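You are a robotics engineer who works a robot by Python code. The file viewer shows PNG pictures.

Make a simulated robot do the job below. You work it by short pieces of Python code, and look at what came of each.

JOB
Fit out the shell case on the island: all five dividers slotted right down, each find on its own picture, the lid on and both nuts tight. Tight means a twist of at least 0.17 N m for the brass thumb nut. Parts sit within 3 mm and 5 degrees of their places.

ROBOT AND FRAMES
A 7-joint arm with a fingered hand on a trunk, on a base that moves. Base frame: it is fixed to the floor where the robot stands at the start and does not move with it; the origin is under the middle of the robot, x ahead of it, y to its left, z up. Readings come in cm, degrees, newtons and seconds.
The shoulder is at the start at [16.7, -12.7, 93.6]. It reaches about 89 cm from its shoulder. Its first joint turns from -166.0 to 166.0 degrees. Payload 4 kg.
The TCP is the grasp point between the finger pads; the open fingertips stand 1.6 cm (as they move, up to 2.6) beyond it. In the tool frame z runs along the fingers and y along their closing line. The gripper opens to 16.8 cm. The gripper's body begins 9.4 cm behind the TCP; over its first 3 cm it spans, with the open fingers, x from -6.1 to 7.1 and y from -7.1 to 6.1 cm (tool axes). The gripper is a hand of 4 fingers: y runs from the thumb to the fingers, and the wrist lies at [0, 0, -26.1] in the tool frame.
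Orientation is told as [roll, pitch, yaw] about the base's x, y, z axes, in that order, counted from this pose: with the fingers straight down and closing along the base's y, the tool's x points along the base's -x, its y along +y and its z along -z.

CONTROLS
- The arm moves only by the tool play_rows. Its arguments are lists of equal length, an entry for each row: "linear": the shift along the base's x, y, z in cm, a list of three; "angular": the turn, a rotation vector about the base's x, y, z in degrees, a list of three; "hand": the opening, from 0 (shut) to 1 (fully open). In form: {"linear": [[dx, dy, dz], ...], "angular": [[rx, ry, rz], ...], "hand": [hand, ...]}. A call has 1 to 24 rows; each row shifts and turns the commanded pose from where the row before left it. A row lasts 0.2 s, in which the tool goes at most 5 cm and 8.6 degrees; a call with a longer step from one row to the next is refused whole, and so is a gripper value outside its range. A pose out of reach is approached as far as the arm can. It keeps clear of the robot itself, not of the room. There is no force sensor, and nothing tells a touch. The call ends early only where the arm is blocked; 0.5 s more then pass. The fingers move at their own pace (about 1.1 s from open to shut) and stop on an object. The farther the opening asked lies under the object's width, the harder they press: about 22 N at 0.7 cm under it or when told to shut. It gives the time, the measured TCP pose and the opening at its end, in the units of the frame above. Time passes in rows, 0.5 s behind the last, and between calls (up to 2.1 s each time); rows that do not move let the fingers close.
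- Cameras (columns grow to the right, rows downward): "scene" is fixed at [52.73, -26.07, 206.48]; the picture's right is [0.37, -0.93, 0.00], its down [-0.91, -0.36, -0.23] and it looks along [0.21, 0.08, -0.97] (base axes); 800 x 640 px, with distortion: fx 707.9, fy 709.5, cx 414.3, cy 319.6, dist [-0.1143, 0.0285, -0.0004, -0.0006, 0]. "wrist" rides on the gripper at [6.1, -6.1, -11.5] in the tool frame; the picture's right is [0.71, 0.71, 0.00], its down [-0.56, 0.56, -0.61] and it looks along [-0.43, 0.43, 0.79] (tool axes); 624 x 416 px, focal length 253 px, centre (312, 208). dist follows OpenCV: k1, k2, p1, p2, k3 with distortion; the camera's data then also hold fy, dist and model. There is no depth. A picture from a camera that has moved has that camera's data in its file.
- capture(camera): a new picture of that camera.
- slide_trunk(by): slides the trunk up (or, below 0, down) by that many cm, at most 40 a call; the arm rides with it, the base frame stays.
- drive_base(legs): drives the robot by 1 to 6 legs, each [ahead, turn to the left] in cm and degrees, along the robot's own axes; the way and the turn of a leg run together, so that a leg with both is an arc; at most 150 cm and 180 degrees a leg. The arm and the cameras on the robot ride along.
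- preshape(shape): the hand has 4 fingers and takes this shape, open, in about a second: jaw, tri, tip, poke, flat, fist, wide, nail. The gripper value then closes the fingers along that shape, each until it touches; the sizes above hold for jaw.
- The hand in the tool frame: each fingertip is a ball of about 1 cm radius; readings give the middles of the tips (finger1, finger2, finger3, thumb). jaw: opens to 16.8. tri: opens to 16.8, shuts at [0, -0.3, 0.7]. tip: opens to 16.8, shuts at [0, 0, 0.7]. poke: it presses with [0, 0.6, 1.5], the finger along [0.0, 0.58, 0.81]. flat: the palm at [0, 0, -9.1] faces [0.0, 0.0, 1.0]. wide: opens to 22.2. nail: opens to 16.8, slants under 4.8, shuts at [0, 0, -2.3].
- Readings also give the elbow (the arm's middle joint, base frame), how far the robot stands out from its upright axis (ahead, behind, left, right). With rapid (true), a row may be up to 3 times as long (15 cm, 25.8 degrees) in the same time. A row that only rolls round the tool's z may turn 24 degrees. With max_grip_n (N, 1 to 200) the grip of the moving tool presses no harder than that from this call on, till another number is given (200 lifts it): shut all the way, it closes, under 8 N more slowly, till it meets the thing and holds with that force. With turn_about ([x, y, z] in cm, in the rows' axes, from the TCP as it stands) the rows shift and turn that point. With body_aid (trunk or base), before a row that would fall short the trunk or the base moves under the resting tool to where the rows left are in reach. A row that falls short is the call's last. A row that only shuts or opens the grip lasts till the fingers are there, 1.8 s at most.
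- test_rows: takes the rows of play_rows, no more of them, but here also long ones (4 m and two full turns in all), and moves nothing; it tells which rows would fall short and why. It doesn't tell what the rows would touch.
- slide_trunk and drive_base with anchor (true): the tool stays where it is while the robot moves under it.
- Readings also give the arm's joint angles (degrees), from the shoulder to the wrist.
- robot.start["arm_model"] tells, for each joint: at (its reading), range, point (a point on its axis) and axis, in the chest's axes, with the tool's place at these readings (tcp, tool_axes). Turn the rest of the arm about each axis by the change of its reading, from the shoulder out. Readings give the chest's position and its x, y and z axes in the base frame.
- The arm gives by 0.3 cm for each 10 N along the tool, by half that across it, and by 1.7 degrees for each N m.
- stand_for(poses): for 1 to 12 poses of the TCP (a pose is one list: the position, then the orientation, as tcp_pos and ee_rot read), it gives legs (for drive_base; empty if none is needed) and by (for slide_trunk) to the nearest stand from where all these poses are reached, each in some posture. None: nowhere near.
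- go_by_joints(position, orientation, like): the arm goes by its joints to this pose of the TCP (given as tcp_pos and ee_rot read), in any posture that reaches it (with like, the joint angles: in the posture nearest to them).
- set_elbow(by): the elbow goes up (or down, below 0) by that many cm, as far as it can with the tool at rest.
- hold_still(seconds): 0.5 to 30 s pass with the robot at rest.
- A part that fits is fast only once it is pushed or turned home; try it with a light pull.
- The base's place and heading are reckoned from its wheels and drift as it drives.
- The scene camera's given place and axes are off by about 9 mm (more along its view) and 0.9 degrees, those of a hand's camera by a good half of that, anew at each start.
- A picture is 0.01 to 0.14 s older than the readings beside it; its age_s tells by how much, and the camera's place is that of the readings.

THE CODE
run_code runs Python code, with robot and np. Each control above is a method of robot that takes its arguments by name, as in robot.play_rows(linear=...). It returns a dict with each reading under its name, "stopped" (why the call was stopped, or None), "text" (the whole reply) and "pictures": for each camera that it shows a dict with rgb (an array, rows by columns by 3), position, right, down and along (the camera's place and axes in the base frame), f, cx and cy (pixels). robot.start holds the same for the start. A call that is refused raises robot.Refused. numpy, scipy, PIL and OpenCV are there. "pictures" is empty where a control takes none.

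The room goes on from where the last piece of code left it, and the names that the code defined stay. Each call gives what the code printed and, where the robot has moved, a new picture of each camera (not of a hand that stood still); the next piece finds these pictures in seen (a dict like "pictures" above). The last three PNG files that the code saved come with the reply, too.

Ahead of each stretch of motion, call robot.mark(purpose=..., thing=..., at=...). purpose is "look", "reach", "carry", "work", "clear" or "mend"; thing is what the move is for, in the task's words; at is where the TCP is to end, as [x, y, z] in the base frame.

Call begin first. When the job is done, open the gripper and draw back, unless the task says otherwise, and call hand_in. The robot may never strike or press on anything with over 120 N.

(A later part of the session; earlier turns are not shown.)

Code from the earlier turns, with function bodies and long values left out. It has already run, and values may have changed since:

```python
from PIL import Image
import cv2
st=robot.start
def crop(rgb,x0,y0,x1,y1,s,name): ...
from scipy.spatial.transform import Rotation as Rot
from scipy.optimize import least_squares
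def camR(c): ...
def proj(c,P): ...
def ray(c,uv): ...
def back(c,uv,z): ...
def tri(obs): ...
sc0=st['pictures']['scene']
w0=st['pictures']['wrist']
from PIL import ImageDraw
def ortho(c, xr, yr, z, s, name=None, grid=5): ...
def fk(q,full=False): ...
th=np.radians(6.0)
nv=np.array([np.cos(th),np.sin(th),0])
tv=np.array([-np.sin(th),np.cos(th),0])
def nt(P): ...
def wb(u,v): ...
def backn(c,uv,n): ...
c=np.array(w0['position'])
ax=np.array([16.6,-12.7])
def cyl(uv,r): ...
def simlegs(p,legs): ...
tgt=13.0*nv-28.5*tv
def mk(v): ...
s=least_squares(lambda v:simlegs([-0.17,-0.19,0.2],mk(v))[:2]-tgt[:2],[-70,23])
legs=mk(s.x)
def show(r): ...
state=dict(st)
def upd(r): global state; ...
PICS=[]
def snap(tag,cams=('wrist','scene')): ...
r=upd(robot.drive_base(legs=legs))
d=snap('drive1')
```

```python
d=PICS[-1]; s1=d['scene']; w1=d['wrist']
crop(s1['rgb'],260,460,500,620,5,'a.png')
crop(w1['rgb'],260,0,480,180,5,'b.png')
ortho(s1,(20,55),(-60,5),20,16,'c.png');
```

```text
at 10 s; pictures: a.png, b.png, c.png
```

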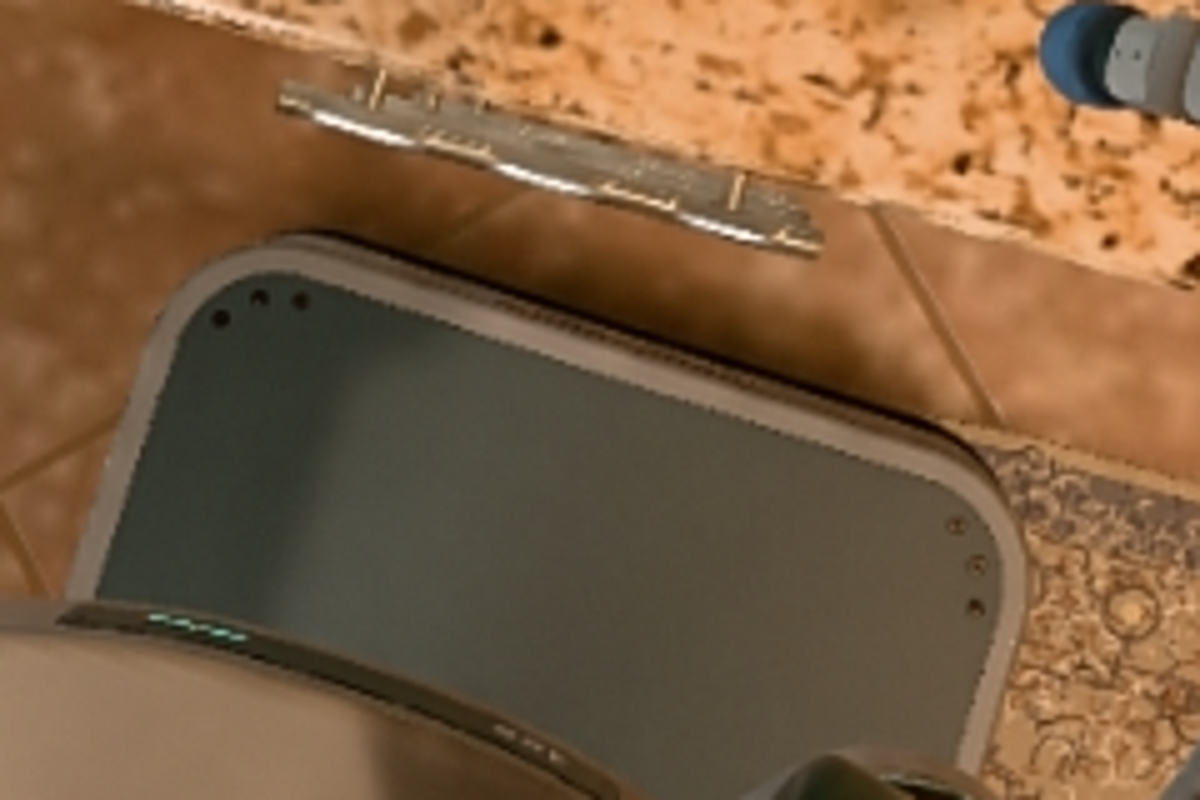

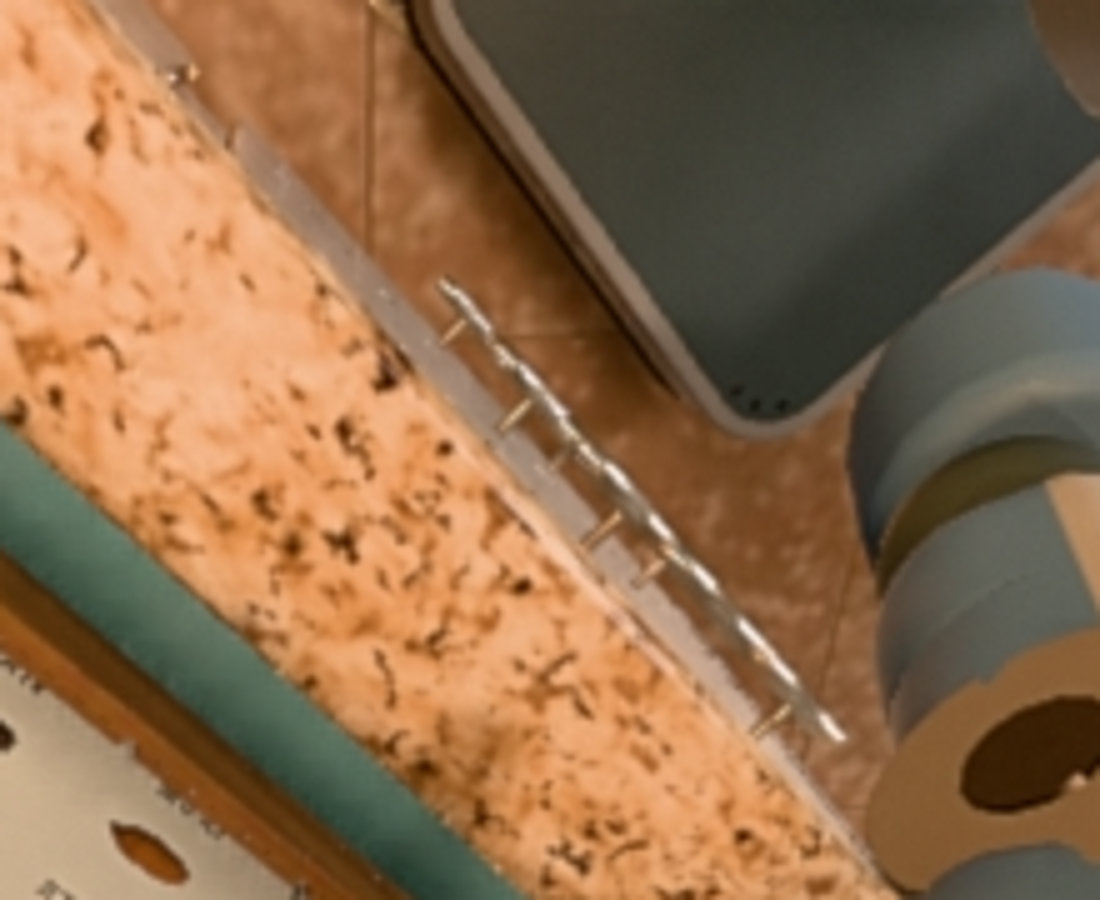

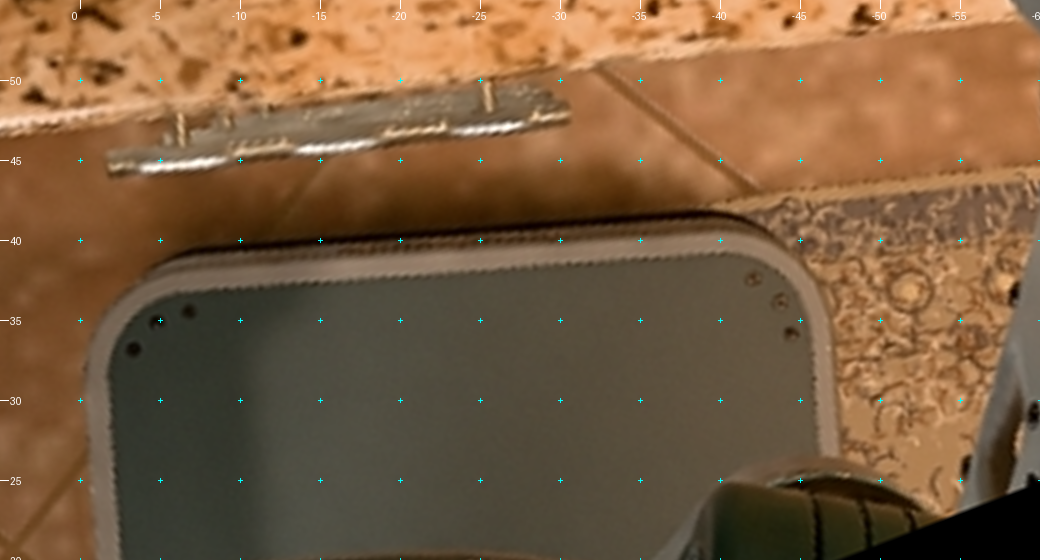

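```python
def wb1(u,v): return (260+u/5,v/5)
for uv in [wb1(245,128),wb1(370,258),wb1(440,345),wb1(700,630)]:
    print('cab bottom',nt(back(w1,uv,10)))
for uv in [wb1(412,35),wb1(540,215),wb1(668,388)]:
    print('bumper',nt(back(w1,uv,8)),nt(back(w1,uv,14)),nt(back(w1,uv,20)))
for uv in [wb1(90,0),wb1(300,255),wb1(640,635),wb1(880,880)]:
    print('edge',nt(back(w1,uv,92)))
for uv,z in [(wb1(462,322),33),(wb1(443,343),33),(wb1(790,710),79),(wb1(755,735),79)]:
    print('post',nt(back(w1,uv,z)))
print(nt([15.5,-26.99,0]))
print('screw',tri([(s1,(260+260/5,460+298/5)),(w1,wb1(757,405))]))
```

```text
cab bottom [ 51.3 -52.7  10. ]
cab bottom [ 50.8 -39.   10. ]
cab bottom [ 51.2 -29.8  10. ]
cab bottom [50.9  7.9 10. ]
bumper [ 38.2 -47.    8. ] [ 38.6 -47.4  14. ] [ 39.  -47.7  20. ]
bumper [ 39.1 -30.4   8. ] [ 39.4 -31.6  14. ] [ 39.8 -32.7  20. ]
bumper [ 39.7 -11.7   8. ] [ 40.1 -13.7  14. ] [ 40.4 -15.8  20. ]
edge [ 49.2 -58.9  92. ]
edge [ 49.7 -51.   92. ]
edge [ 49.9 -34.8  92. ]
edge [ 49.5 -20.1  92. ]
post [ 48.4 -34.4  33. ]
post [ 50.2 -34.4  33. ]
post [ 48.2 -20.7  79. ]
post [ 50.  -20.9  79. ]
[ 12.6 -28.5   0. ]
screw (array([35.59509256, -4.4822494 , 17.16271914]), [array([ 1.1, -4. ]), array([ 2.1, -2. ])])
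at 10 s; pictures: none, as the robot has not moved
```

```python
r=upd(robot.drive_base(legs=[[9.8,2.4]])); print(r['text'])
d=snap('stand')
crop(d['scene']['rgb'],260,440,500,600,5,'a.png')
```

```text
time_s: 14.1
tcp_pos: [65.76, -41.29, 122.98]
ee_rot: [0.1, 0.0, 5.3]
grip_width: 16.77
shape: jaw
fingertips: [[9.29, 0.04, 0.68], [-0.02, 9.32, 0.68], [-9.37, -0.01, 0.71], [0.01, -9.32, 0.69]]
joint angles: [50.1, -36.5, -8.8, 81.1, 0.0, 107.7, -103.6]
elbow: [39.83, -37.68, 137.37]
trunk travel left (down, up): [-58.9, 0.1]
robot x, y, heading: [22.56, -26.68, 5.6]
stands out: [52.2, 26.1, 26.7, 29.3]
chest position: [22.49, -26.35, 110.62]
chest axes: [[0.9956, 0.0934, 0.0], [-0.0934, 0.9956, 0.0], [0.0, 0.0, 1.0]]
stopped in leg 1: the robot was blocked (the scanner: something stands in the base's way); the commanded pose is now the measured one
at 14 s; pictures: scene, wrist, a.png
```

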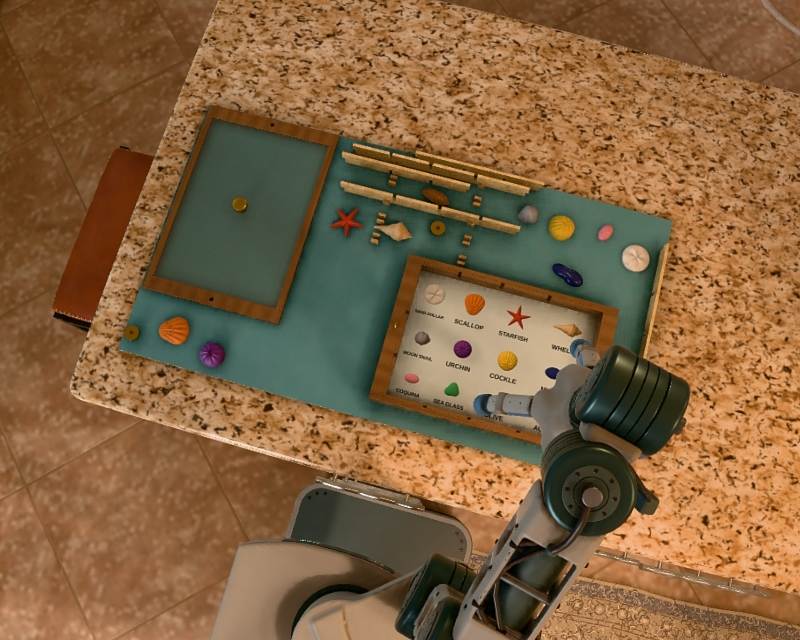

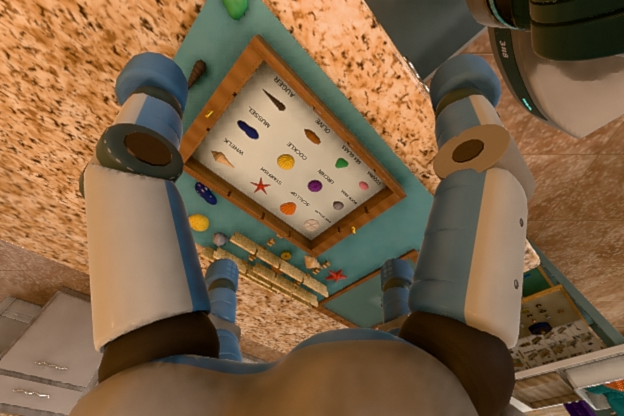

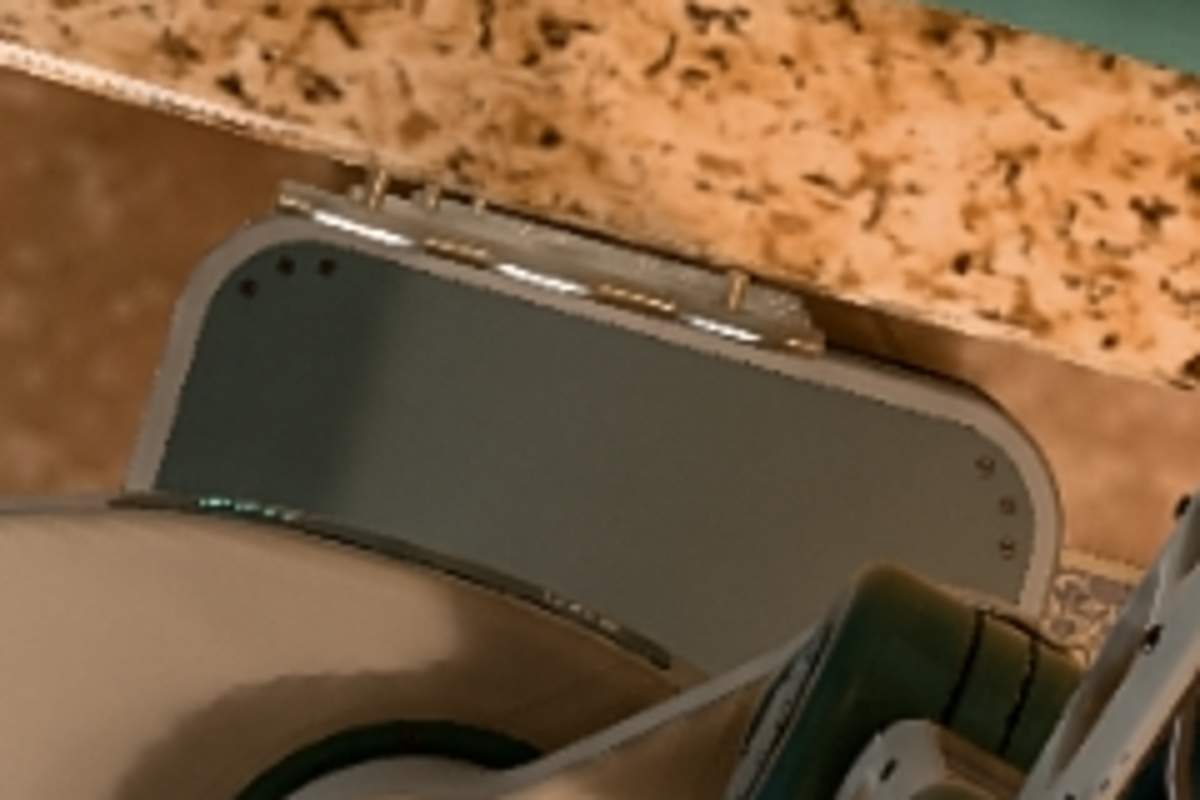

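```python
R0=np.diag([-1.,1.,-1.])
def Rt(e): return Rot.from_euler('xyz',e,degrees=True).as_matrix()@R0
def eul(R): return Rot.from_matrix(R@R0).as_euler('xyz',degrees=True)
for d in PICS:
    w=d['wrist']; s_=d['state']; R=Rt(s_['ee_rot'])
    print(d['tag'],(R.T@(np.array(w['position'])-s_['tcp_pos'])).round(2),(camR(w)@R).round(4).tolist(), w['position'], s_['tcp_pos'])
def Rz(a): return Rot.from_euler('z',a,degrees=True).as_matrix()
def ori(yaw,tilt=0,az=6.0):
    # yaw of the tool, then lean the fingers outward by tilt toward azimuth az
    a=np.radians(az); axis=np.array([np.sin(a),-np.cos(a),0])
    return Rot.from_rotvec(axis*np.radians(tilt)).as_matrix()@Rz(yaw)@R0
print(ori(0,20,0)[:,2])
CMD={'p':np.array(state['tcp_pos'],float),'R':Rt(state['ee_rot']),'h':1.0}
def plan(wps,v=4.0,w=7.5,ease=True):
    # wps: list of (p,R,h[,vmax]); returns rows along a rounded path
    P=[CMD['p']];Rs=[CMD['R']];H=[CMD['h']];T=[0.]
    for wp in wps:
        p,R,h=wp[:3]; vv=wp[3] if len(wp)>3 else v
        p=P[-1] if p is None else np.array(p,float); R=Rs[-1] if R is None else R; h=H[-1] if h is None else h
        ang=np.degrees(Rot.from_matrix(R@Rs[-1].T).magnitude())
        T.append(T[-1]+max(np.linalg.norm(p-P[-1])/vv,ang/w,1e-3)); P.append(p);Rs.append(R);H.append(h)
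    tot=T[-1]
    if ease and tot>1.2:
        n=int(np.ceil(tot+1)); wt=np.ones(n); wt[0]=wt[-1]=0.5
    else:
        n=max(1,int(np.ceil(tot-1e-6))); wt=np.ones(n)
    ts=np.cumsum(wt)/wt.sum()*tot
    lin=[];ang=[];hand=[]; pp=CMD['p']; RR=CMD['R']
    for t in ts:
        i=min(max(np.searchsorted(T,t-1e-9),1),len(T)-1); f=min(1,(t-T[i-1])/(T[i]-T[i-1]))
        p=P[i-1]+f*(P[i]-P[i-1]); R=Rot.from_rotvec(f*Rot.from_matrix(Rs[i]@Rs[i-1].T).as_rotvec()).as_matrix()@Rs[i-1]
        lin.append((p-pp).round(4).tolist()); ang.append(np.degrees(Rot.from_matrix(R@RR.T).as_rotvec()).round(4).tolist())
        hand.append(float(np.clip(H[i-1]+f*(H[i]-H[i-1]),0,1))); pp=p;RR=R
    return lin,ang,hand,P[-1],Rs[-1],H[-1]
def test(wps,**k):
    lin,ang,hand,*_=plan(wps,**k)
    if len(lin)>24:
        lin=[];ang=[];hand=[];pp=CMD['p'];RR=CMD['R']
        for wp in wps:
            p=pp if wp[0] is None else np.array(wp[0],float); R=RR if wp[1] is None else wp[1]
            lin.append((p-pp).tolist()); ang.append(np.degrees(Rot.from_matrix(R@RR.T).as_rotvec()).tolist()); hand.append(CMD['h'] if wp[2] is None else wp[2]); pp=p;RR=R
    r=robot.test_rows(linear=lin,angular=ang,hand=hand); print(len(lin),r['text']); return r
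def sync():
    CMD['p']=np.array(state['tcp_pos'],float); CMD['R']=Rt(state['ee_rot'])
def move(wps,v=4.0,w=7.5,ease=True,quiet=False,**kw):
    lin,ang,hand,p,R,h=plan(wps,v,w,ease)
    for i in range(0,len(lin),24):
        r=upd(robot.play_rows(linear=lin[i:i+24],angular=ang[i:i+24],hand=hand[i:i+24],**kw))
        if r['stopped']:
            print('STOPPED',r['stopped']); print(r['text']); sync(); CMD['h']=hand[min(i+23,len(hand)-1)]; return r
    CMD.update(p=p,R=R,h=h)
    if not quiet: rep(r)
    return r
def rep(r):
    e=np.array(r['tcp_pos'])-CMD['p']; er=np.degrees(Rot.from_matrix(Rt(r['ee_rot'])@CMD['R'].T).as_rotvec())
    print('t',r['time_s'],'tcp',r['tcp_pos'],r['ee_rot'],'err',e.round(2),er.round(1),'grip',r['grip_width'],'q',r['joint angles'],'chest z',r['chest position'][2])
    extra=[l for l in r['text'].split('\n') if l.split(':')[0] not in r]
    if extra: print(extra)
for tilt in (0,5,10):
    test([([76,-30,116],ori(-17),0.6),([86,-19,109],ori(-39,tilt/2),0.3),([95,-12,103],ori(-39,tilt),0.3),([96.5,-11,96],ori(-39,tilt),0.3)])
```

```text
start [  5.98  -6.02 -11.38] [[0.7066, 0.7076, 0.002], [-0.5575, 0.5584, -0.6144], [-0.4359, 0.433, 0.789]] [ 35.71 -24.83 125.53] [41.69, -18.79, 114.16]
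up [  5.97  -6.09 -11.48] [[0.7088, 0.7054, 0.0013], [-0.5571, 0.5609, -0.6124], [-0.4328, 0.4333, 0.7905]] [ 35.74 -24.94 134.4 ] [41.71, -18.83, 122.93]
drive1 [  6.04  -6.24 -11.47] [[0.7065, 0.7078, -0.0009], [-0.5582, 0.5564, -0.6155], [-0.4351, 0.4353, 0.7882]] [ 52.55 -49.7  134.54] [58.2, -43.12, 123.06]
stand [  5.89  -6.15 -11.46] [[0.7077, 0.7065, 0.0016], [-0.5568, 0.5591, -0.6143], [-0.4349, 0.4338, 0.7891]] [ 60.47 -47.98 134.43] [65.76, -41.29, 122.98]
[ 0.34202014  0.         -0.93969262]
15 every row is in reach
fingertips at the last pose, as now bent (base frame): [[89.3, -5.1, 95.3], [102.4, -3.7, 95.3], [103.8, -16.8, 95.3], [90.7, -18.2, 95.4]]
15 every row is in reach
fingertips at the last pose, as now bent (base frame): [[89.4, -5.1, 94.8], [102.4, -3.7, 95.9], [103.8, -16.8, 95.9], [90.8, -18.2, 94.8]]
15 every row is in reach
fingertips at the last pose, as now bent (base frame): [[89.5, -5.1, 94.2], [102.4, -3.7, 96.5], [103.8, -16.8, 96.5], [90.9, -18.2, 94.2]]
at 14 s; pictures: scene, wrist
```

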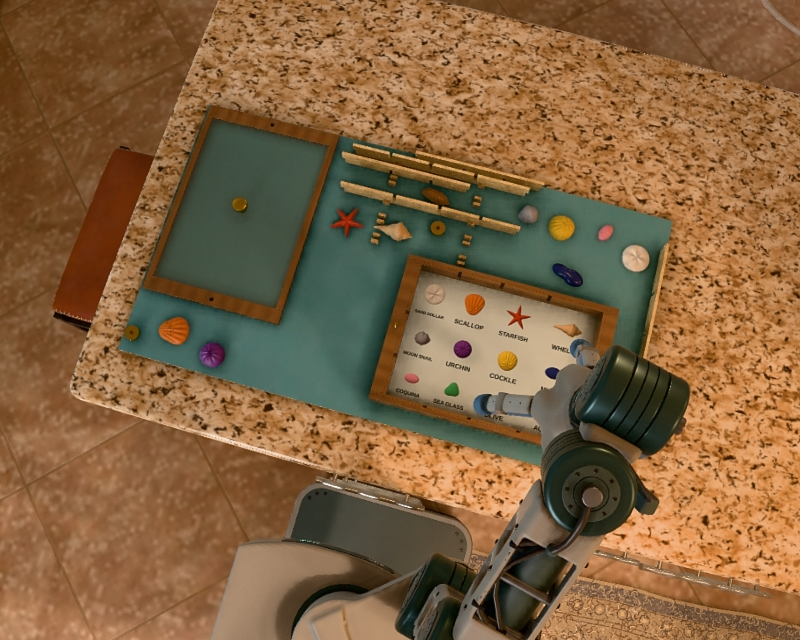

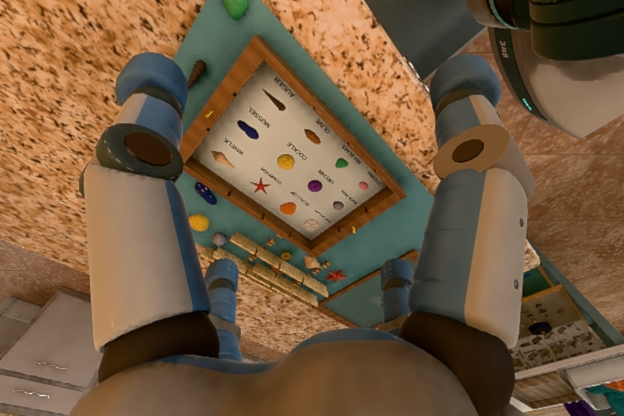

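```python
robot.mark(purpose='reach',thing='first long divider',at=[96.0,-11.0,95.5])
move([([76,-30,114],ori(-17),0.8)]); d=snap('P1'); print(state['fingertips'])
Image.fromarray(d['wrist']['rgb']).resize((1248,832),Image.BICUBIC).save('a.png')
move([([87,-18,108],ori(-39),0.6)]); d=snap('P2'); print(state['fingertips'])
Image.fromarray(d['wrist']['rgb']).resize((1248,832),Image.BICUBIC).save('b.png')
```

```text
t 15.7 tcp [75.96, -29.78, 114.07] [-0.1, 0.1, -17.1] err [-0.04  0.22  0.07] [-0.1  0.1 -0.1] grip 13.54 q [38.4, -42.3, 3.8, 86.3, 3.4, 90.0, -67.2] chest z 110.67
[[7.59, -0.01, 0.74], [-0.03, 7.62, 0.77], [-7.6, 0.01, 0.75], [-0.01, -7.66, 0.75]]
t 17.5 tcp [86.92, -17.99, 107.91] [-0.2, 0.1, -38.9] err [-0.08  0.01 -0.09] [-0.1  0.2  0.1] grip 9.96 q [17.7, -27.6, 26.9, 66.6, 0.2, 86.6, -36.0] chest z 110.62
[[5.95, 0.01, 0.6], [0.06, 5.81, 0.59], [-5.91, -0.03, 0.58], [-0.01, -5.9, 0.71]]
at 17 s; pictures: scene, wrist, a.png, b.png
```

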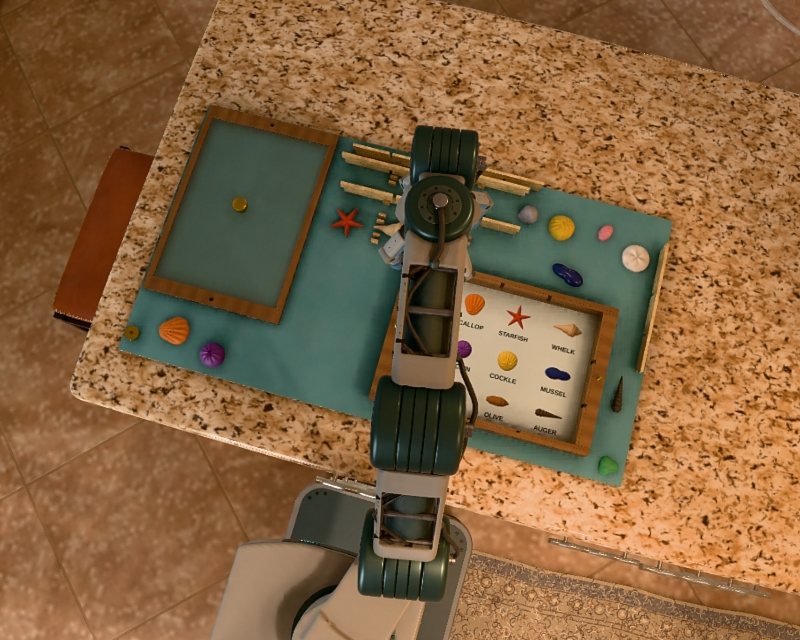

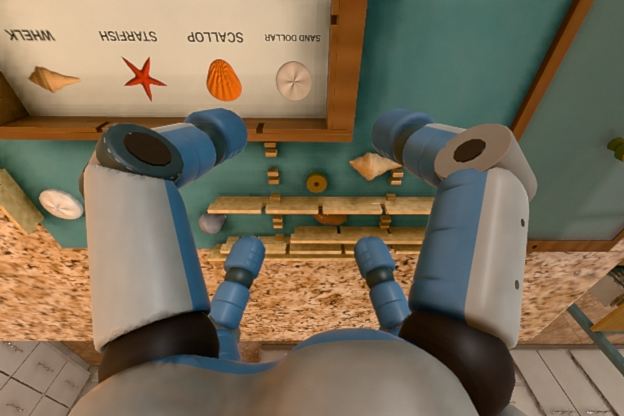

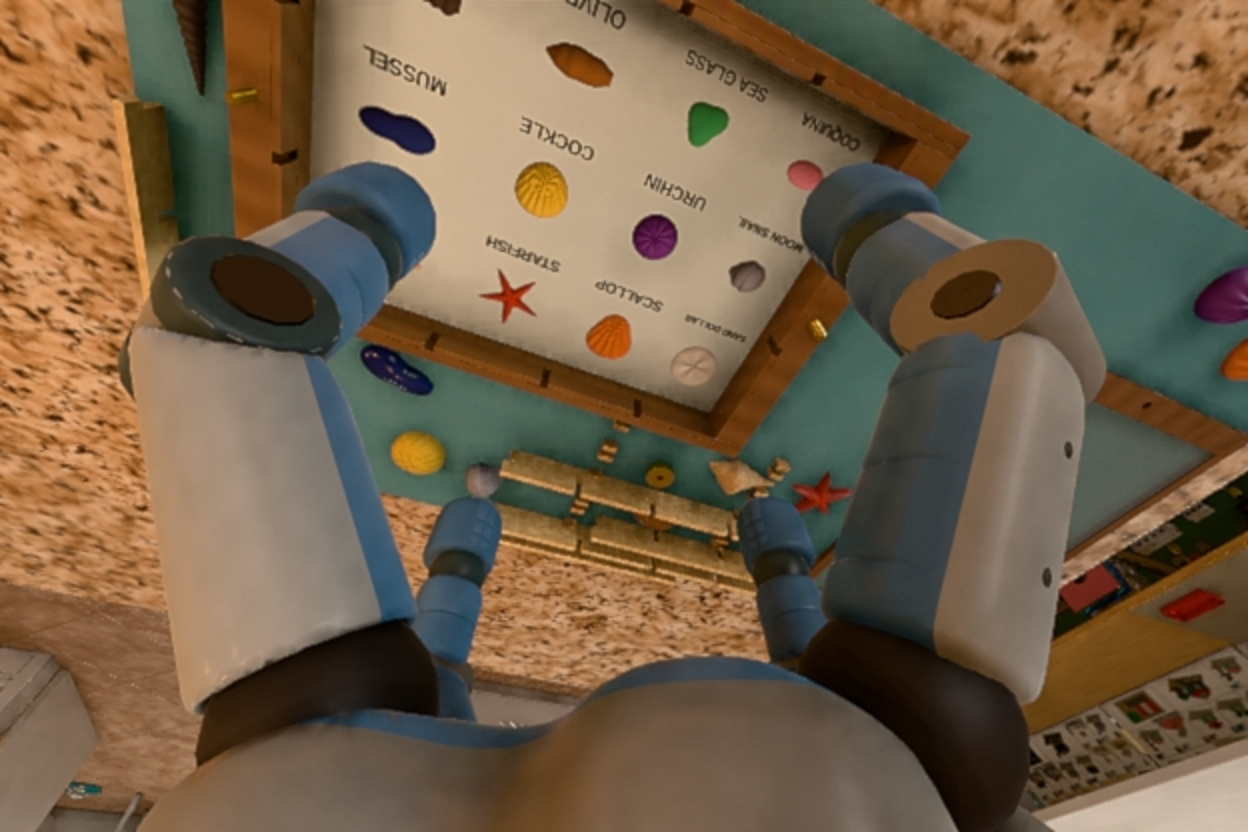

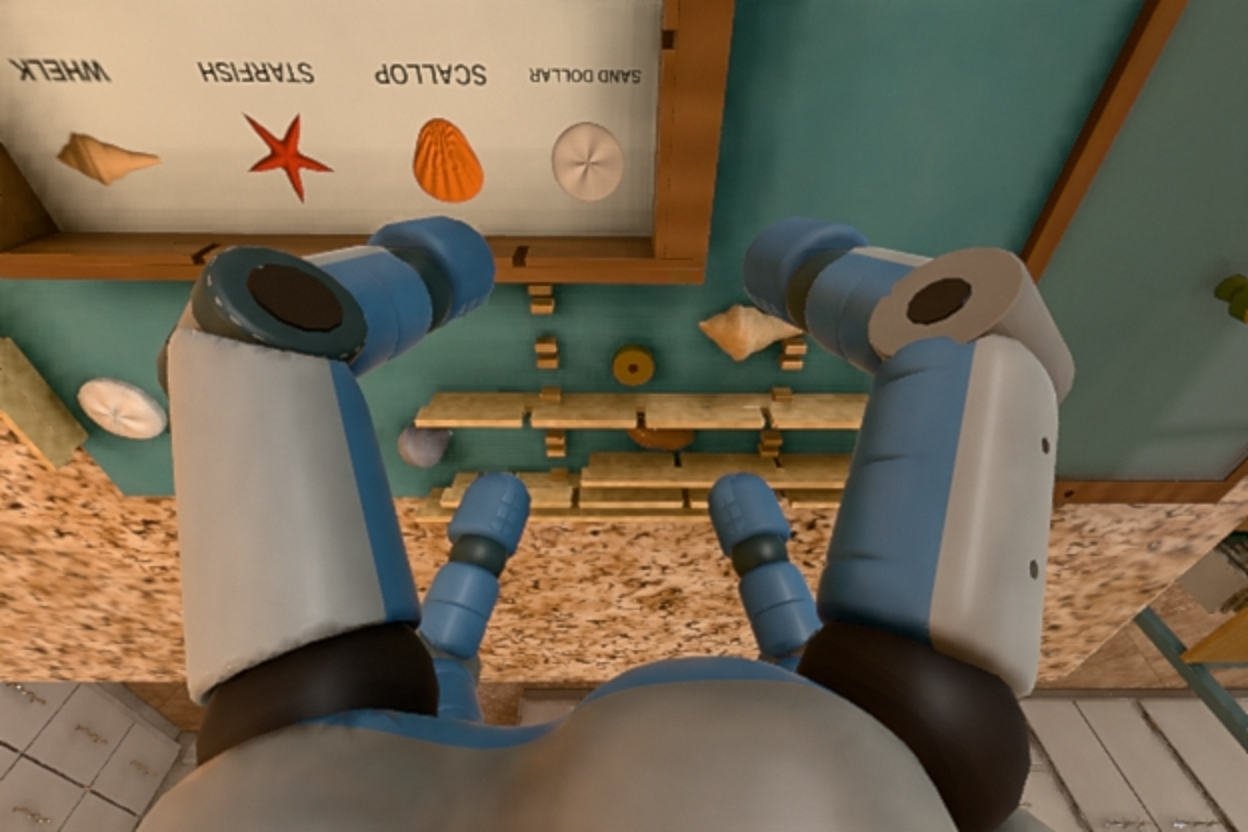

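```python
from scipy.sparse import lil_matrix
al=np.array([-0.4348,0.4348,0.7886]); al/=np.linalg.norm(al); ri=np.array([1,1,0])/np.sqrt(2); RC0=np.array([ri,np.cross(al,ri),al]); PC0=np.array([6.07,-6.1,-11.47])
def toolpose(d):
    s_=d['state']; w=d['wrist']; R1=Rt(s_['ee_rot']); R2=camR(w).T@RC0
    R=Rot.from_matrix([R1,R2]).mean().as_matrix()
    p=0.6*np.array(s_['tcp_pos'])+0.4*(np.array(w['position'])-R@PC0)
    return p,R
CAL={'he':np.zeros(6),'sc':np.zeros(6),'z':{'top':92.0,'floor':92.9},'pose':{}}
def rv(v): return Rot.from_rotvec(np.radians(v)).as_matrix()
def wcam_from(p,R,he=None,rgb=None):
    he=CAL['he'] if he is None else he
    Rc=(rv(he[3:])@RC0.T).T@R.T
    return {'position':p+R@(PC0+he[:3]),'right':Rc[0],'down':Rc[1],'along':Rc[2],'f':253.,'cx':311.5,'cy':207.5,'rgb':rgb}
def tpose(i,dp=None):
    d=PICS[i]
    if 'tp' not in d: d['tp']=toolpose(d)
    p,R=d['tp']; dp=CAL['pose'].get(i%len(PICS),np.zeros(6)) if dp is None else dp
    return p+dp[:3],rv(dp[3:])@R
def wcam(i,he=None,dp=None):
    p,R=tpose(i,dp); return wcam_from(p,R,he,PICS[i]['wrist']['rgb'])
def scam(i=0,sc=None):
    sc=CAL['sc'] if sc is None else sc
    c=dict(sc0); Rc=camR(sc0)@rv(sc[3:]).T
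    c.update(position=np.array(sc0['position'])+sc[:3],right=Rc[0],down=Rc[1],along=Rc[2],rgb=PICS[i]['scene']['rgb']); return c
for i in (3,4,5):
    print(i,PICS[i]['tag'])
ims=[ortho(c,(50,115),(-65,10),92.6,8) for c in (scam(0),wcam(3),wcam(4),wcam(5))]
W,H=ims[0].size; big=Image.new('RGB',(2*W,2*H))
for k,im in enumerate(ims): big.paste(im,((k%2)*W,(k//2)*H))
big.save('a.png')
```

```text
3 stand
4 P1
5 P2
at 17 s; pictures: a.png
```

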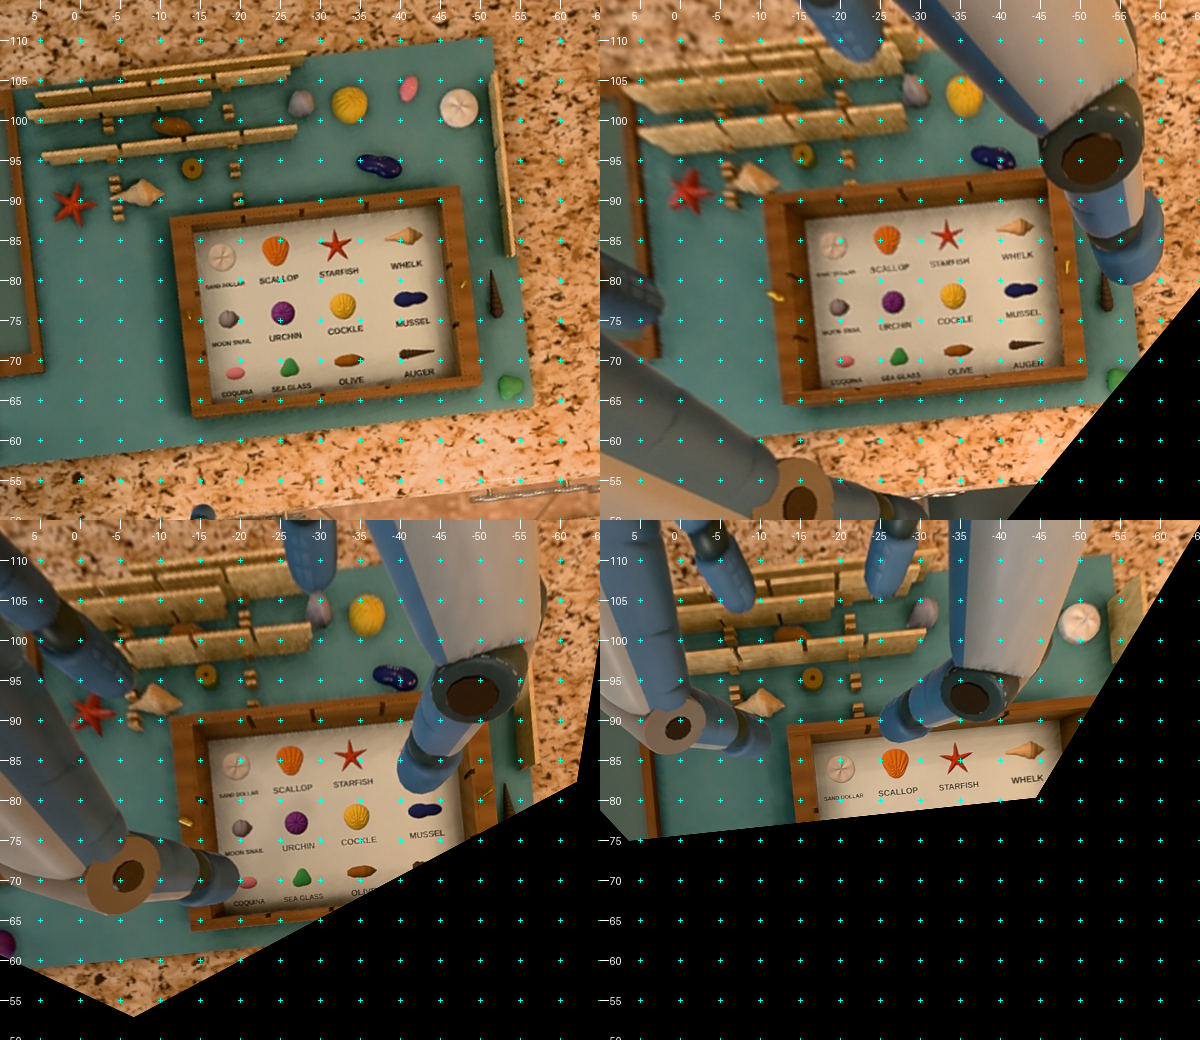

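```python
def rays(c,UV):
    UV=np.atleast_2d(np.array(UV,float))
    xd=(UV[:,0]-c['cx'])/c['f']; yd=(UV[:,1]-c['cy'])/c.get('fy',c['f']); x,y=xd.copy(),yd.copy()
    if c.get('dist') is not None:
        k1,k2,p1,p2,k3=c['dist']
        for _ in range(12):
            r2=x*x+y*y; d=1+k1*r2+k2*r2**2+k3*r2**3
            x,y=(xd-2*p1*x*y-p2*(r2+2*x*x))/d,(yd-p1*(r2+2*y*y)-2*p2*x*y)/d
    return np.stack([x,y,np.ones_like(x)],1)@camR(c)
def backs(c,UV,z):
    v=rays(c,UV); p=np.array(c['position'],float); return p+v*((z-p[2])/v[:,2])[:,None]
def patch(c,P,half,s,gray):
    g=np.arange(-half,half+1)/s
    X,Y=np.meshgrid(P[0]+g,P[1]+g,indexing='ij'); Q=np.stack([X.ravel(),Y.ravel(),np.full(X.size,P[2])],1)
    if ((Q-np.array(c['position']))@np.array(c['along'])).min()<2: return None
    uv=proj(c,Q).astype(np.float32); h,w=gray.shape
    if uv.min()<1 or uv[:,0].max()>w-2 or uv[:,1].max()>h-2: return None
    return cv2.remap(gray,uv[:,0].reshape(X.shape),uv[:,1].reshape(X.shape),cv2.INTER_CUBIC)
def g_(rgb): return cv2.cvtColor(rgb,cv2.COLOR_RGB2GRAY).astype(np.float32)
SG=(g_(PICS[0]['scene']['rgb'])+g_(PICS[1]['scene']['rgb']))/2
# reference points, in scene pixels
def inpoly(poly,p,m=0): return cv2.pointPolygonTest(np.array(poly,np.float32),(float(p[0]),float(p[1])),True)>m
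matpoly=[(208,104),(342,136),(545,180),(674,218),(623,488),(118,352)]
toppoly=[(222,2),(445,2),(798,92),(798,585),(360,468),(78,392)]
floorpoly=[(423,272),(598,316),(573,440),(391,391)]
REF=[]
for p in cv2.goodFeaturesToTrack(SG,2500,0.02,9).reshape(-1,2):
    if inpoly(toppoly,p,10) and not inpoly(matpoly,p,-13) and np.hypot(p[0]-345,p[1]-470)>28: REF.append(('top',p))
for p in cv2.goodFeaturesToTrack(SG,4000,0.02,7).reshape(-1,2):
    if inpoly(floorpoly,p,9): REF.append(('floor',p))
print(len(REF),sum(r[0]=='floor' for r in REF))
MATCH={}
def match(i,rad=3.0,thr=0.8,planes=('top','floor'),shift=(0,0)):
    wc=wcam(i); sc=scam(0); wg=g_(wc['rgb']); s=10; half=13; out=[]
    for pl,uv in REF:
        if pl not in planes: continue
        P=backs(sc,uv,CAL['z'][pl])[0]; Pw=P+np.array([shift[0],shift[1],0])
        dist=np.linalg.norm(Pw-wc['position']); 
        if dist>60 or (wc['position'][2]-P[2])/dist<0.4: continue
        a=patch(sc,P,half,s,SG); n=int(rad*s); b=patch(wc,Pw,half+n,s,wg)
        if a is None or b is None: continue
        b=cv2.GaussianBlur(b,(0,0),0.9); a=cv2.GaussianBlur(a,(0,0),0.7)
        m=cv2.matchTemplate(b,a,cv2.TM_CCOEFF_NORMED); k=np.unravel_index(m.argmax(),m.shape)
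        if m[k]<thr or min(k)==0 or max(k)==2*n: continue
        f=lambda l,c,r:0.5*(l-r)/(l-2*c+r)
        dx=k[0]+f(m[k[0]-1,k[1]],m[k],m[k[0]+1,k[1]])-n; dy=k[1]+f(m[k[0],k[1]-1],m[k],m[k[0],k[1]+1])-n
        Q=Pw+np.array([dx/s,dy/s,0]); out.append((pl,uv,proj(wc,Q)[0],Q-P))
    MATCH[i]=out; return out
for i in (2,3,4,5):
    o=match(i,1.5,shift=(1,-2))
    for pl in('top','floor'):
        D=np.array([x[3] for x in o if x[0]==pl]); print(i,pl,len(D),np.median(D,0).round(2) if len(D) else '')
```

```text
901 70
2 top 67 [ 1.12 -1.39  0.  ]
2 floor 69 [ 1.34 -1.32  0.  ]
3 top 51 [ 0.45 -1.52  0.  ]
3 floor 70 [ 1.18 -1.43  0.  ]
4 top 25 [ 0.58 -2.    0.  ]
4 floor 50 [ 1.21 -1.77  0.  ]
5 top 73 [ 0.2  -3.04  0.  ]
5 floor 14 [ 0.87 -2.36  0.  ]
at 17 s; pictures: none, as the robot has not moved
```

```python
FREEBASE={0,1,2}
MAN={}   # name -> list of (cam id or 's', uv)
PTS={}
def ba(ids=None,verbose=True,fixhe=False):
    ids=sorted(i for i in (ids or set(MATCH)|{c for o in MAN.values() for c,_ in o if c!='s'}))
    names=list(MAN)
    for n in names:
        if n not in PTS: PTS[n]=tri([((scam(0) if c=='s' else wcam(c)),np.array(uv,float)) for c,uv in MAN[n]])[0]
    x0=np.concatenate([CAL['he'],CAL['sc'],[CAL['z']['top'],CAL['z']['floor']]]+[CAL['pose'].get(i,np.zeros(6)) for i in ids]+[PTS[n] for n in names])
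    data={i:{pl:(np.array([m[1] for m in MATCH.get(i,[]) if m[0]==pl]),np.array([m[2] for m in MATCH.get(i,[]) if m[0]==pl])) for pl in('top','floor')} for i in ids}
    def res(x,parts=False):
        he,sc,z=x[:6],x[6:12],{'top':x[12],'floor':x[13]}; S_=scam(0,sc); out=[]; info={}; cams={'s':S_}; pri=[]
        for k,i in enumerate(ids):
            dp=x[14+6*k:20+6*k]; wc=wcam(i,he,dp); cams[i]=wc
            for pl,(a,b) in data[i].items():
                if len(a)==0: continue
                P=backs(S_,a,z[pl]); e=proj(wc,P)-b
                dep=(P-wc['position'])@wc['along']; sg=np.sqrt(0.25**2+(0.03*253/dep)**2)[:,None]
                e_=e/sg; e_=e_/np.sqrt(np.sqrt(1+(e_**2).sum(1,keepdims=True)/2))**1.5
                out.append(e_.ravel()); info[(i,pl)]=(len(a),np.median(np.linalg.norm(e,axis=1)).round(2))
            pri.append(dp/(np.array([2,2,.06,.1,.1,1.5]) if i in FREEBASE else np.array([.06,.06,.06,.08,.08,.08])))
        o=14+6*len(ids)
        for k,n in enumerate(names):
            P=x[o+3*k:o+3*k+3]; es=[]
            for c,uv in MAN[n]:
                if c in cams: e=proj(cams[c],P)[0]-uv; out.append(e/0.5); es.append((c,e.round(1).tolist()))
            info[n]=es
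        pri+= [he/np.array([.35,.35,.35,.35,.35,.35]),sc/np.array([3,3,1.5,1,1,2])]
        return info if parts else np.concatenate(out+pri)
    s=least_squares(res,x0,x_scale=0.1); x=s.x
    CAL['he']=x[:6];CAL['sc']=x[6:12];CAL['z']={'top':x[12],'floor':x[13]}
    for k,i in enumerate(ids): CAL['pose'][i]=x[14+6*k:20+6*k]
    o=14+6*len(ids)
    for k,n in enumerate(names): PTS[n]=x[o+3*k:o+3*k+3]
    if verbose:
        sd=np.sqrt(np.diag(np.linalg.inv(s.jac.T@s.jac)))
        print('he',x[:6].round(2),'+-',sd[:6].round(2)); print('sc',x[6:12].round(2),'+-',sd[6:12].round(2)); print('z',x[12:14].round(2),sd[12:14].round(2))
        for i in ids: print(i,CAL['pose'][i].round(2))
        print(res(x,True))
match(0,2.5); match(1,2.5)
ba()
for i in range(6): match(i,0.5,0.8)
ba()
```

```text
he [ 0.28 -0.15 -0.09 -0.12  0.26  0.05] +- [0.2  0.22 0.34 0.05 0.05 0.27]
sc [ 1.25 -0.32 -1.72 -0.56  0.07 -1.06] +- [0.33 0.31 0.44 0.09 0.1  0.27]
z [91.77 93.49] [0.38 0.37]
0 [ 0.68 -0.06  0.01 -0.04  0.   -0.4 ]
1 [ 0.71 -0.01  0.02 -0.01 -0.03 -0.47]
2 [-0.01 -0.05 -0.04  0.03  0.01 -0.1 ]
3 [ 0.    0.01  0.02 -0.03 -0.01  0.02]
4 [-0.01 -0.05 -0.05  0.05  0.04 -0.02]
5 [ 0.01  0.04  0.05  0.   -0.03  0.  ]
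{(0, 'top'): (42, np.float64(0.07)), (0, 'floor'): (14, np.float64(0.11)), (1, 'top'): (41, np.float64(0.09)), (1, 'floor'): (13, np.float64(0.16)), (2, 'top'): (67, np.float64(0.1)), (2, 'floor'): (69, np.float64(0.22)), (3, 'top'): (51, np.float64(0.1)), (3, 'floor'): (70, np.float64(0.17)), (4, 'top'): (25, np.float64(0.08)), (4, 'floor'): (50, np.float64(0.17)), (5, 'top'): (73, np.float64(0.08)), (5, 'floor'): (14, np.float64(0.37))}
he [ 0.27 -0.15 -0.1  -0.12  0.25  0.05] +- [0.2  0.22 0.34 0.05 0.05 0.27]
sc [ 1.18 -0.35 -1.75 -0.55  0.02 -1.05] +- [0.29 0.29 0.44 0.07 0.08 0.27]
z [91.78 93.51] [0.38 0.37]
0 [ 0.69 -0.08  0.01 -0.05  0.01 -0.39]
1 [ 0.72 -0.02  0.03 -0.02 -0.01 -0.47]
2 [-0.01 -0.06 -0.04  0.03  0.01 -0.09]
3 [ 0.    0.01  0.01 -0.04 -0.01  0.02]
4 [-0.02 -0.05 -0.06  0.05  0.03 -0.03]
5 [ 0.01  0.03  0.05  0.01 -0.04  0.01]
{(0, 'top'): (45, np.float64(0.05)), (0, 'floor'): (16, np.float64(0.18)), (1, 'top'): (47, np.float64(0.05)), (1, 'floor'): (11, np.float64(0.13)), (2, 'top'): (80, np.float64(0.06)), (2, 'floor'): (70, np.float64(0.2)), (3, 'top'): (62, np.float64(0.05)), (3, 'floor'): (70, np.float64(0.16)), (4, 'top'): (36, np.float64(0.06)), (4, 'floor'): (55, np.float64(0.13)), (5, 'top'): (86, np.float64(0.06)), (5, 'floor'): (26, np.float64(0.12))}
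at 17 s; pictures: none, as the robot has not moved
```

```python
def zoom(c,box,s,pts=None,lines=None,name=None,tick=10,gain=1.0):
    x0,y0,x1,y1=box
    M=np.array([[1/s,0,x0],[0,1/s,y0]],float)
    im=cv2.warpAffine(c['rgb'],M,(int((x1-x0)*s),int((y1-y0)*s)),flags=cv2.INTER_CUBIC|cv2.WARP_INVERSE_MAP)
    if gain!=1: im=np.clip(im.astype(float)*gain,0,255).astype(np.uint8)
    im=Image.fromarray(im); d=ImageDraw.Draw(im)
    for x in range(int(np.ceil(x0/tick))*tick,int(x1),tick): d.line([((x-x0)*s,0),((x-x0)*s,6)],fill='white'); d.text(((x-x0)*s-8,7),str(x),fill='white')
    for y in range(int(np.ceil(y0/tick))*tick,int(y1),tick): d.line([(0,(y-y0)*s),(6,(y-y0)*s)],fill='white'); d.text((8,(y-y0)*s-5),str(y),fill='white')
    if pts is not None:
        for u,v in proj(c,pts):
            a,b=(u-x0)*s,(v-y0)*s; d.line([(a-4,b),(a+4,b)],fill='red'); d.line([(a,b-4),(a,b+4)],fill='red')
    for L in lines or []:
        col='cyan'
        if isinstance(L,tuple): L,col=L
        L=np.array(L,float); L=np.concatenate([np.linspace(L[k],L[k+1],8) for k in range(len(L)-1)])
        ok=(L-np.array(c['position']))@np.array(c['along'])>0.5
        if ok.sum()>1: d.line([((u-x0)*s,(v-y0)*s) for u,v in proj(c,L[ok])],fill=col)
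    if name: im.save(name)
    return im
def ballsil(c,C,r):
    v=C-np.array(c['position']); D=np.linalg.norm(v); v/=D; a=np.cross(v,[0.3,0.2,1]); a/=np.linalg.norm(a); b=np.cross(v,a)
    t=np.linspace(0,2*np.pi,40); return C-v*r*r/D+r*np.sqrt(1-r*r/D/D)*(np.outer(np.cos(t),a)+np.outer(np.sin(t),b))
def tips(i):
    p,R=tpose(i); return [p+R@np.array(t) for t in PICS[i]['state']['fingertips']]
c=wcam(5); zoom(c,(170,95,450,300),5,lines=[ballsil(c,t,1.0) for t in tips(5)],name='a.png');
c=wcam(3); zoom(c,(100,40,520,310),3,lines=[ballsil(c,t,1.0) for t in tips(3)],name='b.png');
```

```text
at 17 s; pictures: a.png, b.png
```

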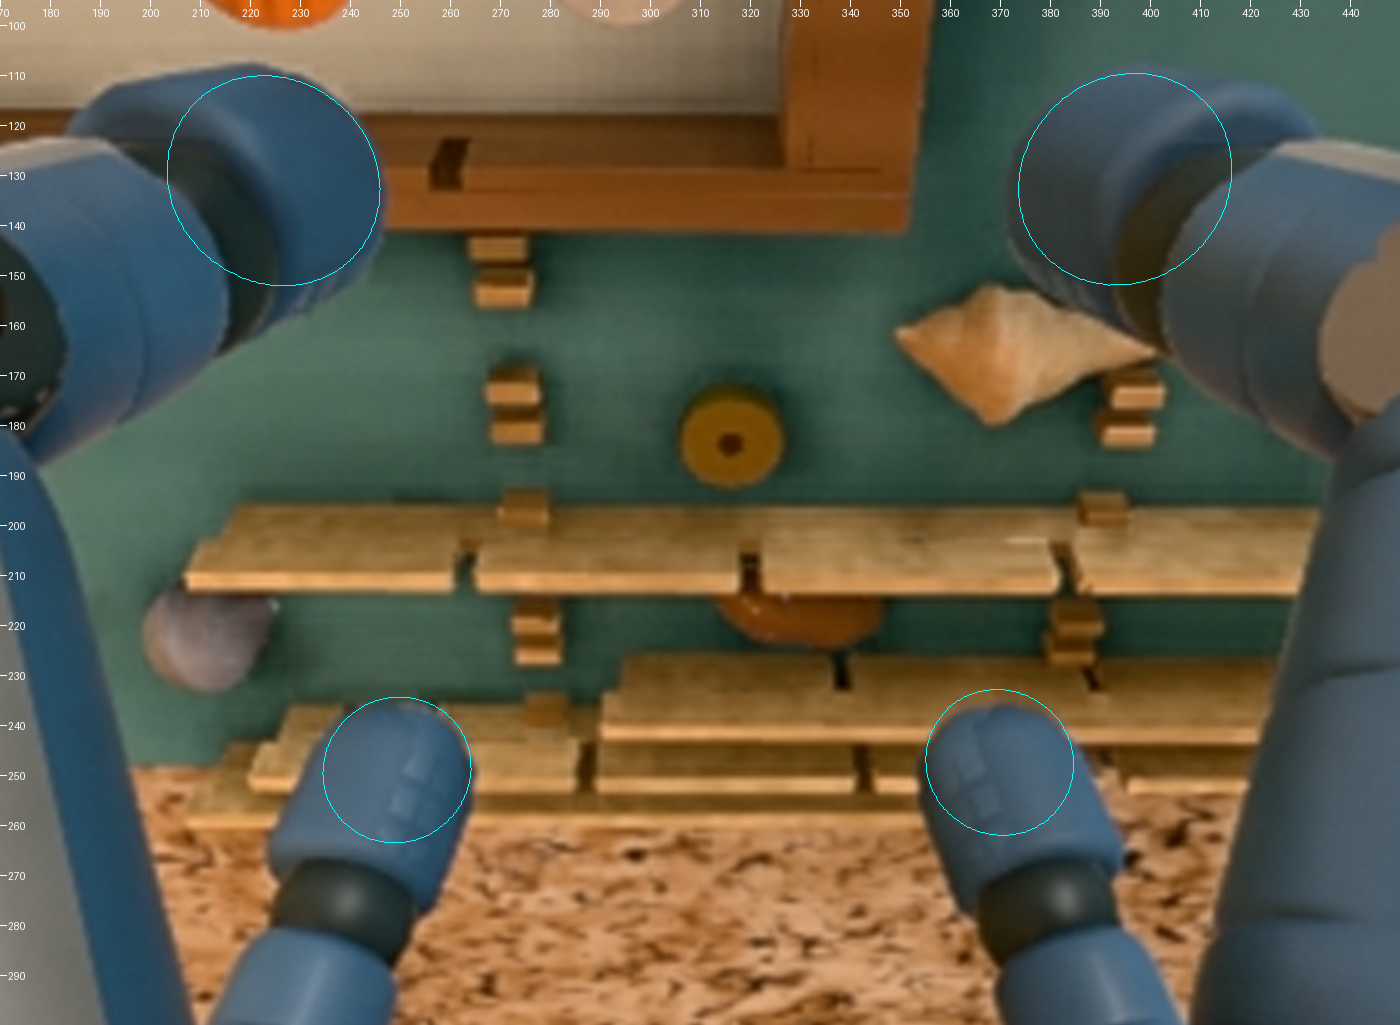

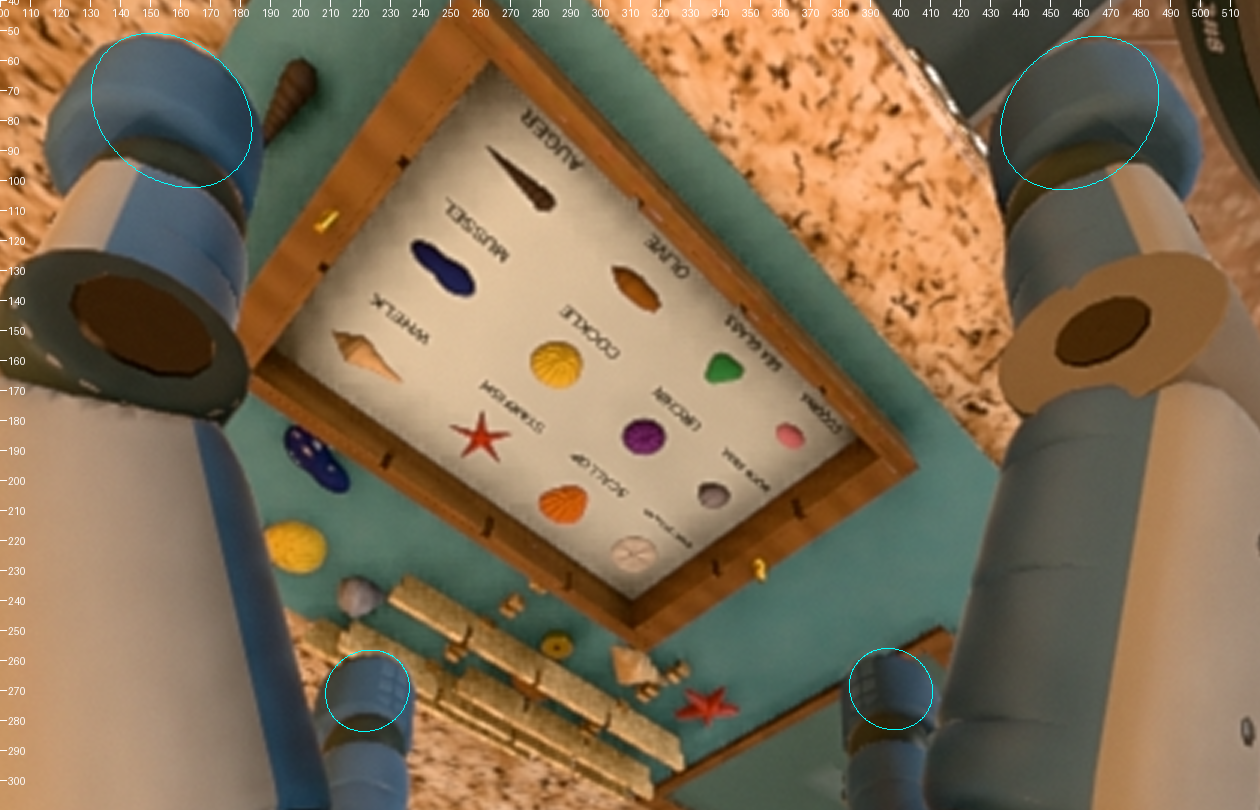

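```python
zoom(wcam(4),(90,0,340,230),5.5,name='a.png',gain=1.3);
zoom(wcam(4),(270,0,500,240),5.5,name='b.png',gain=1.3);
S8=np.mean([PICS[k]['scene']['rgb'].astype(float) for k in (0,1,2)],0).astype(np.uint8)
sA=dict(scam(0),rgb=S8)
zoom(sA,(330,135,555,250),6.5,name='c.png',gain=1.3);
```

```text
at 17 s; pictures: a.png, b.png, c.png
```

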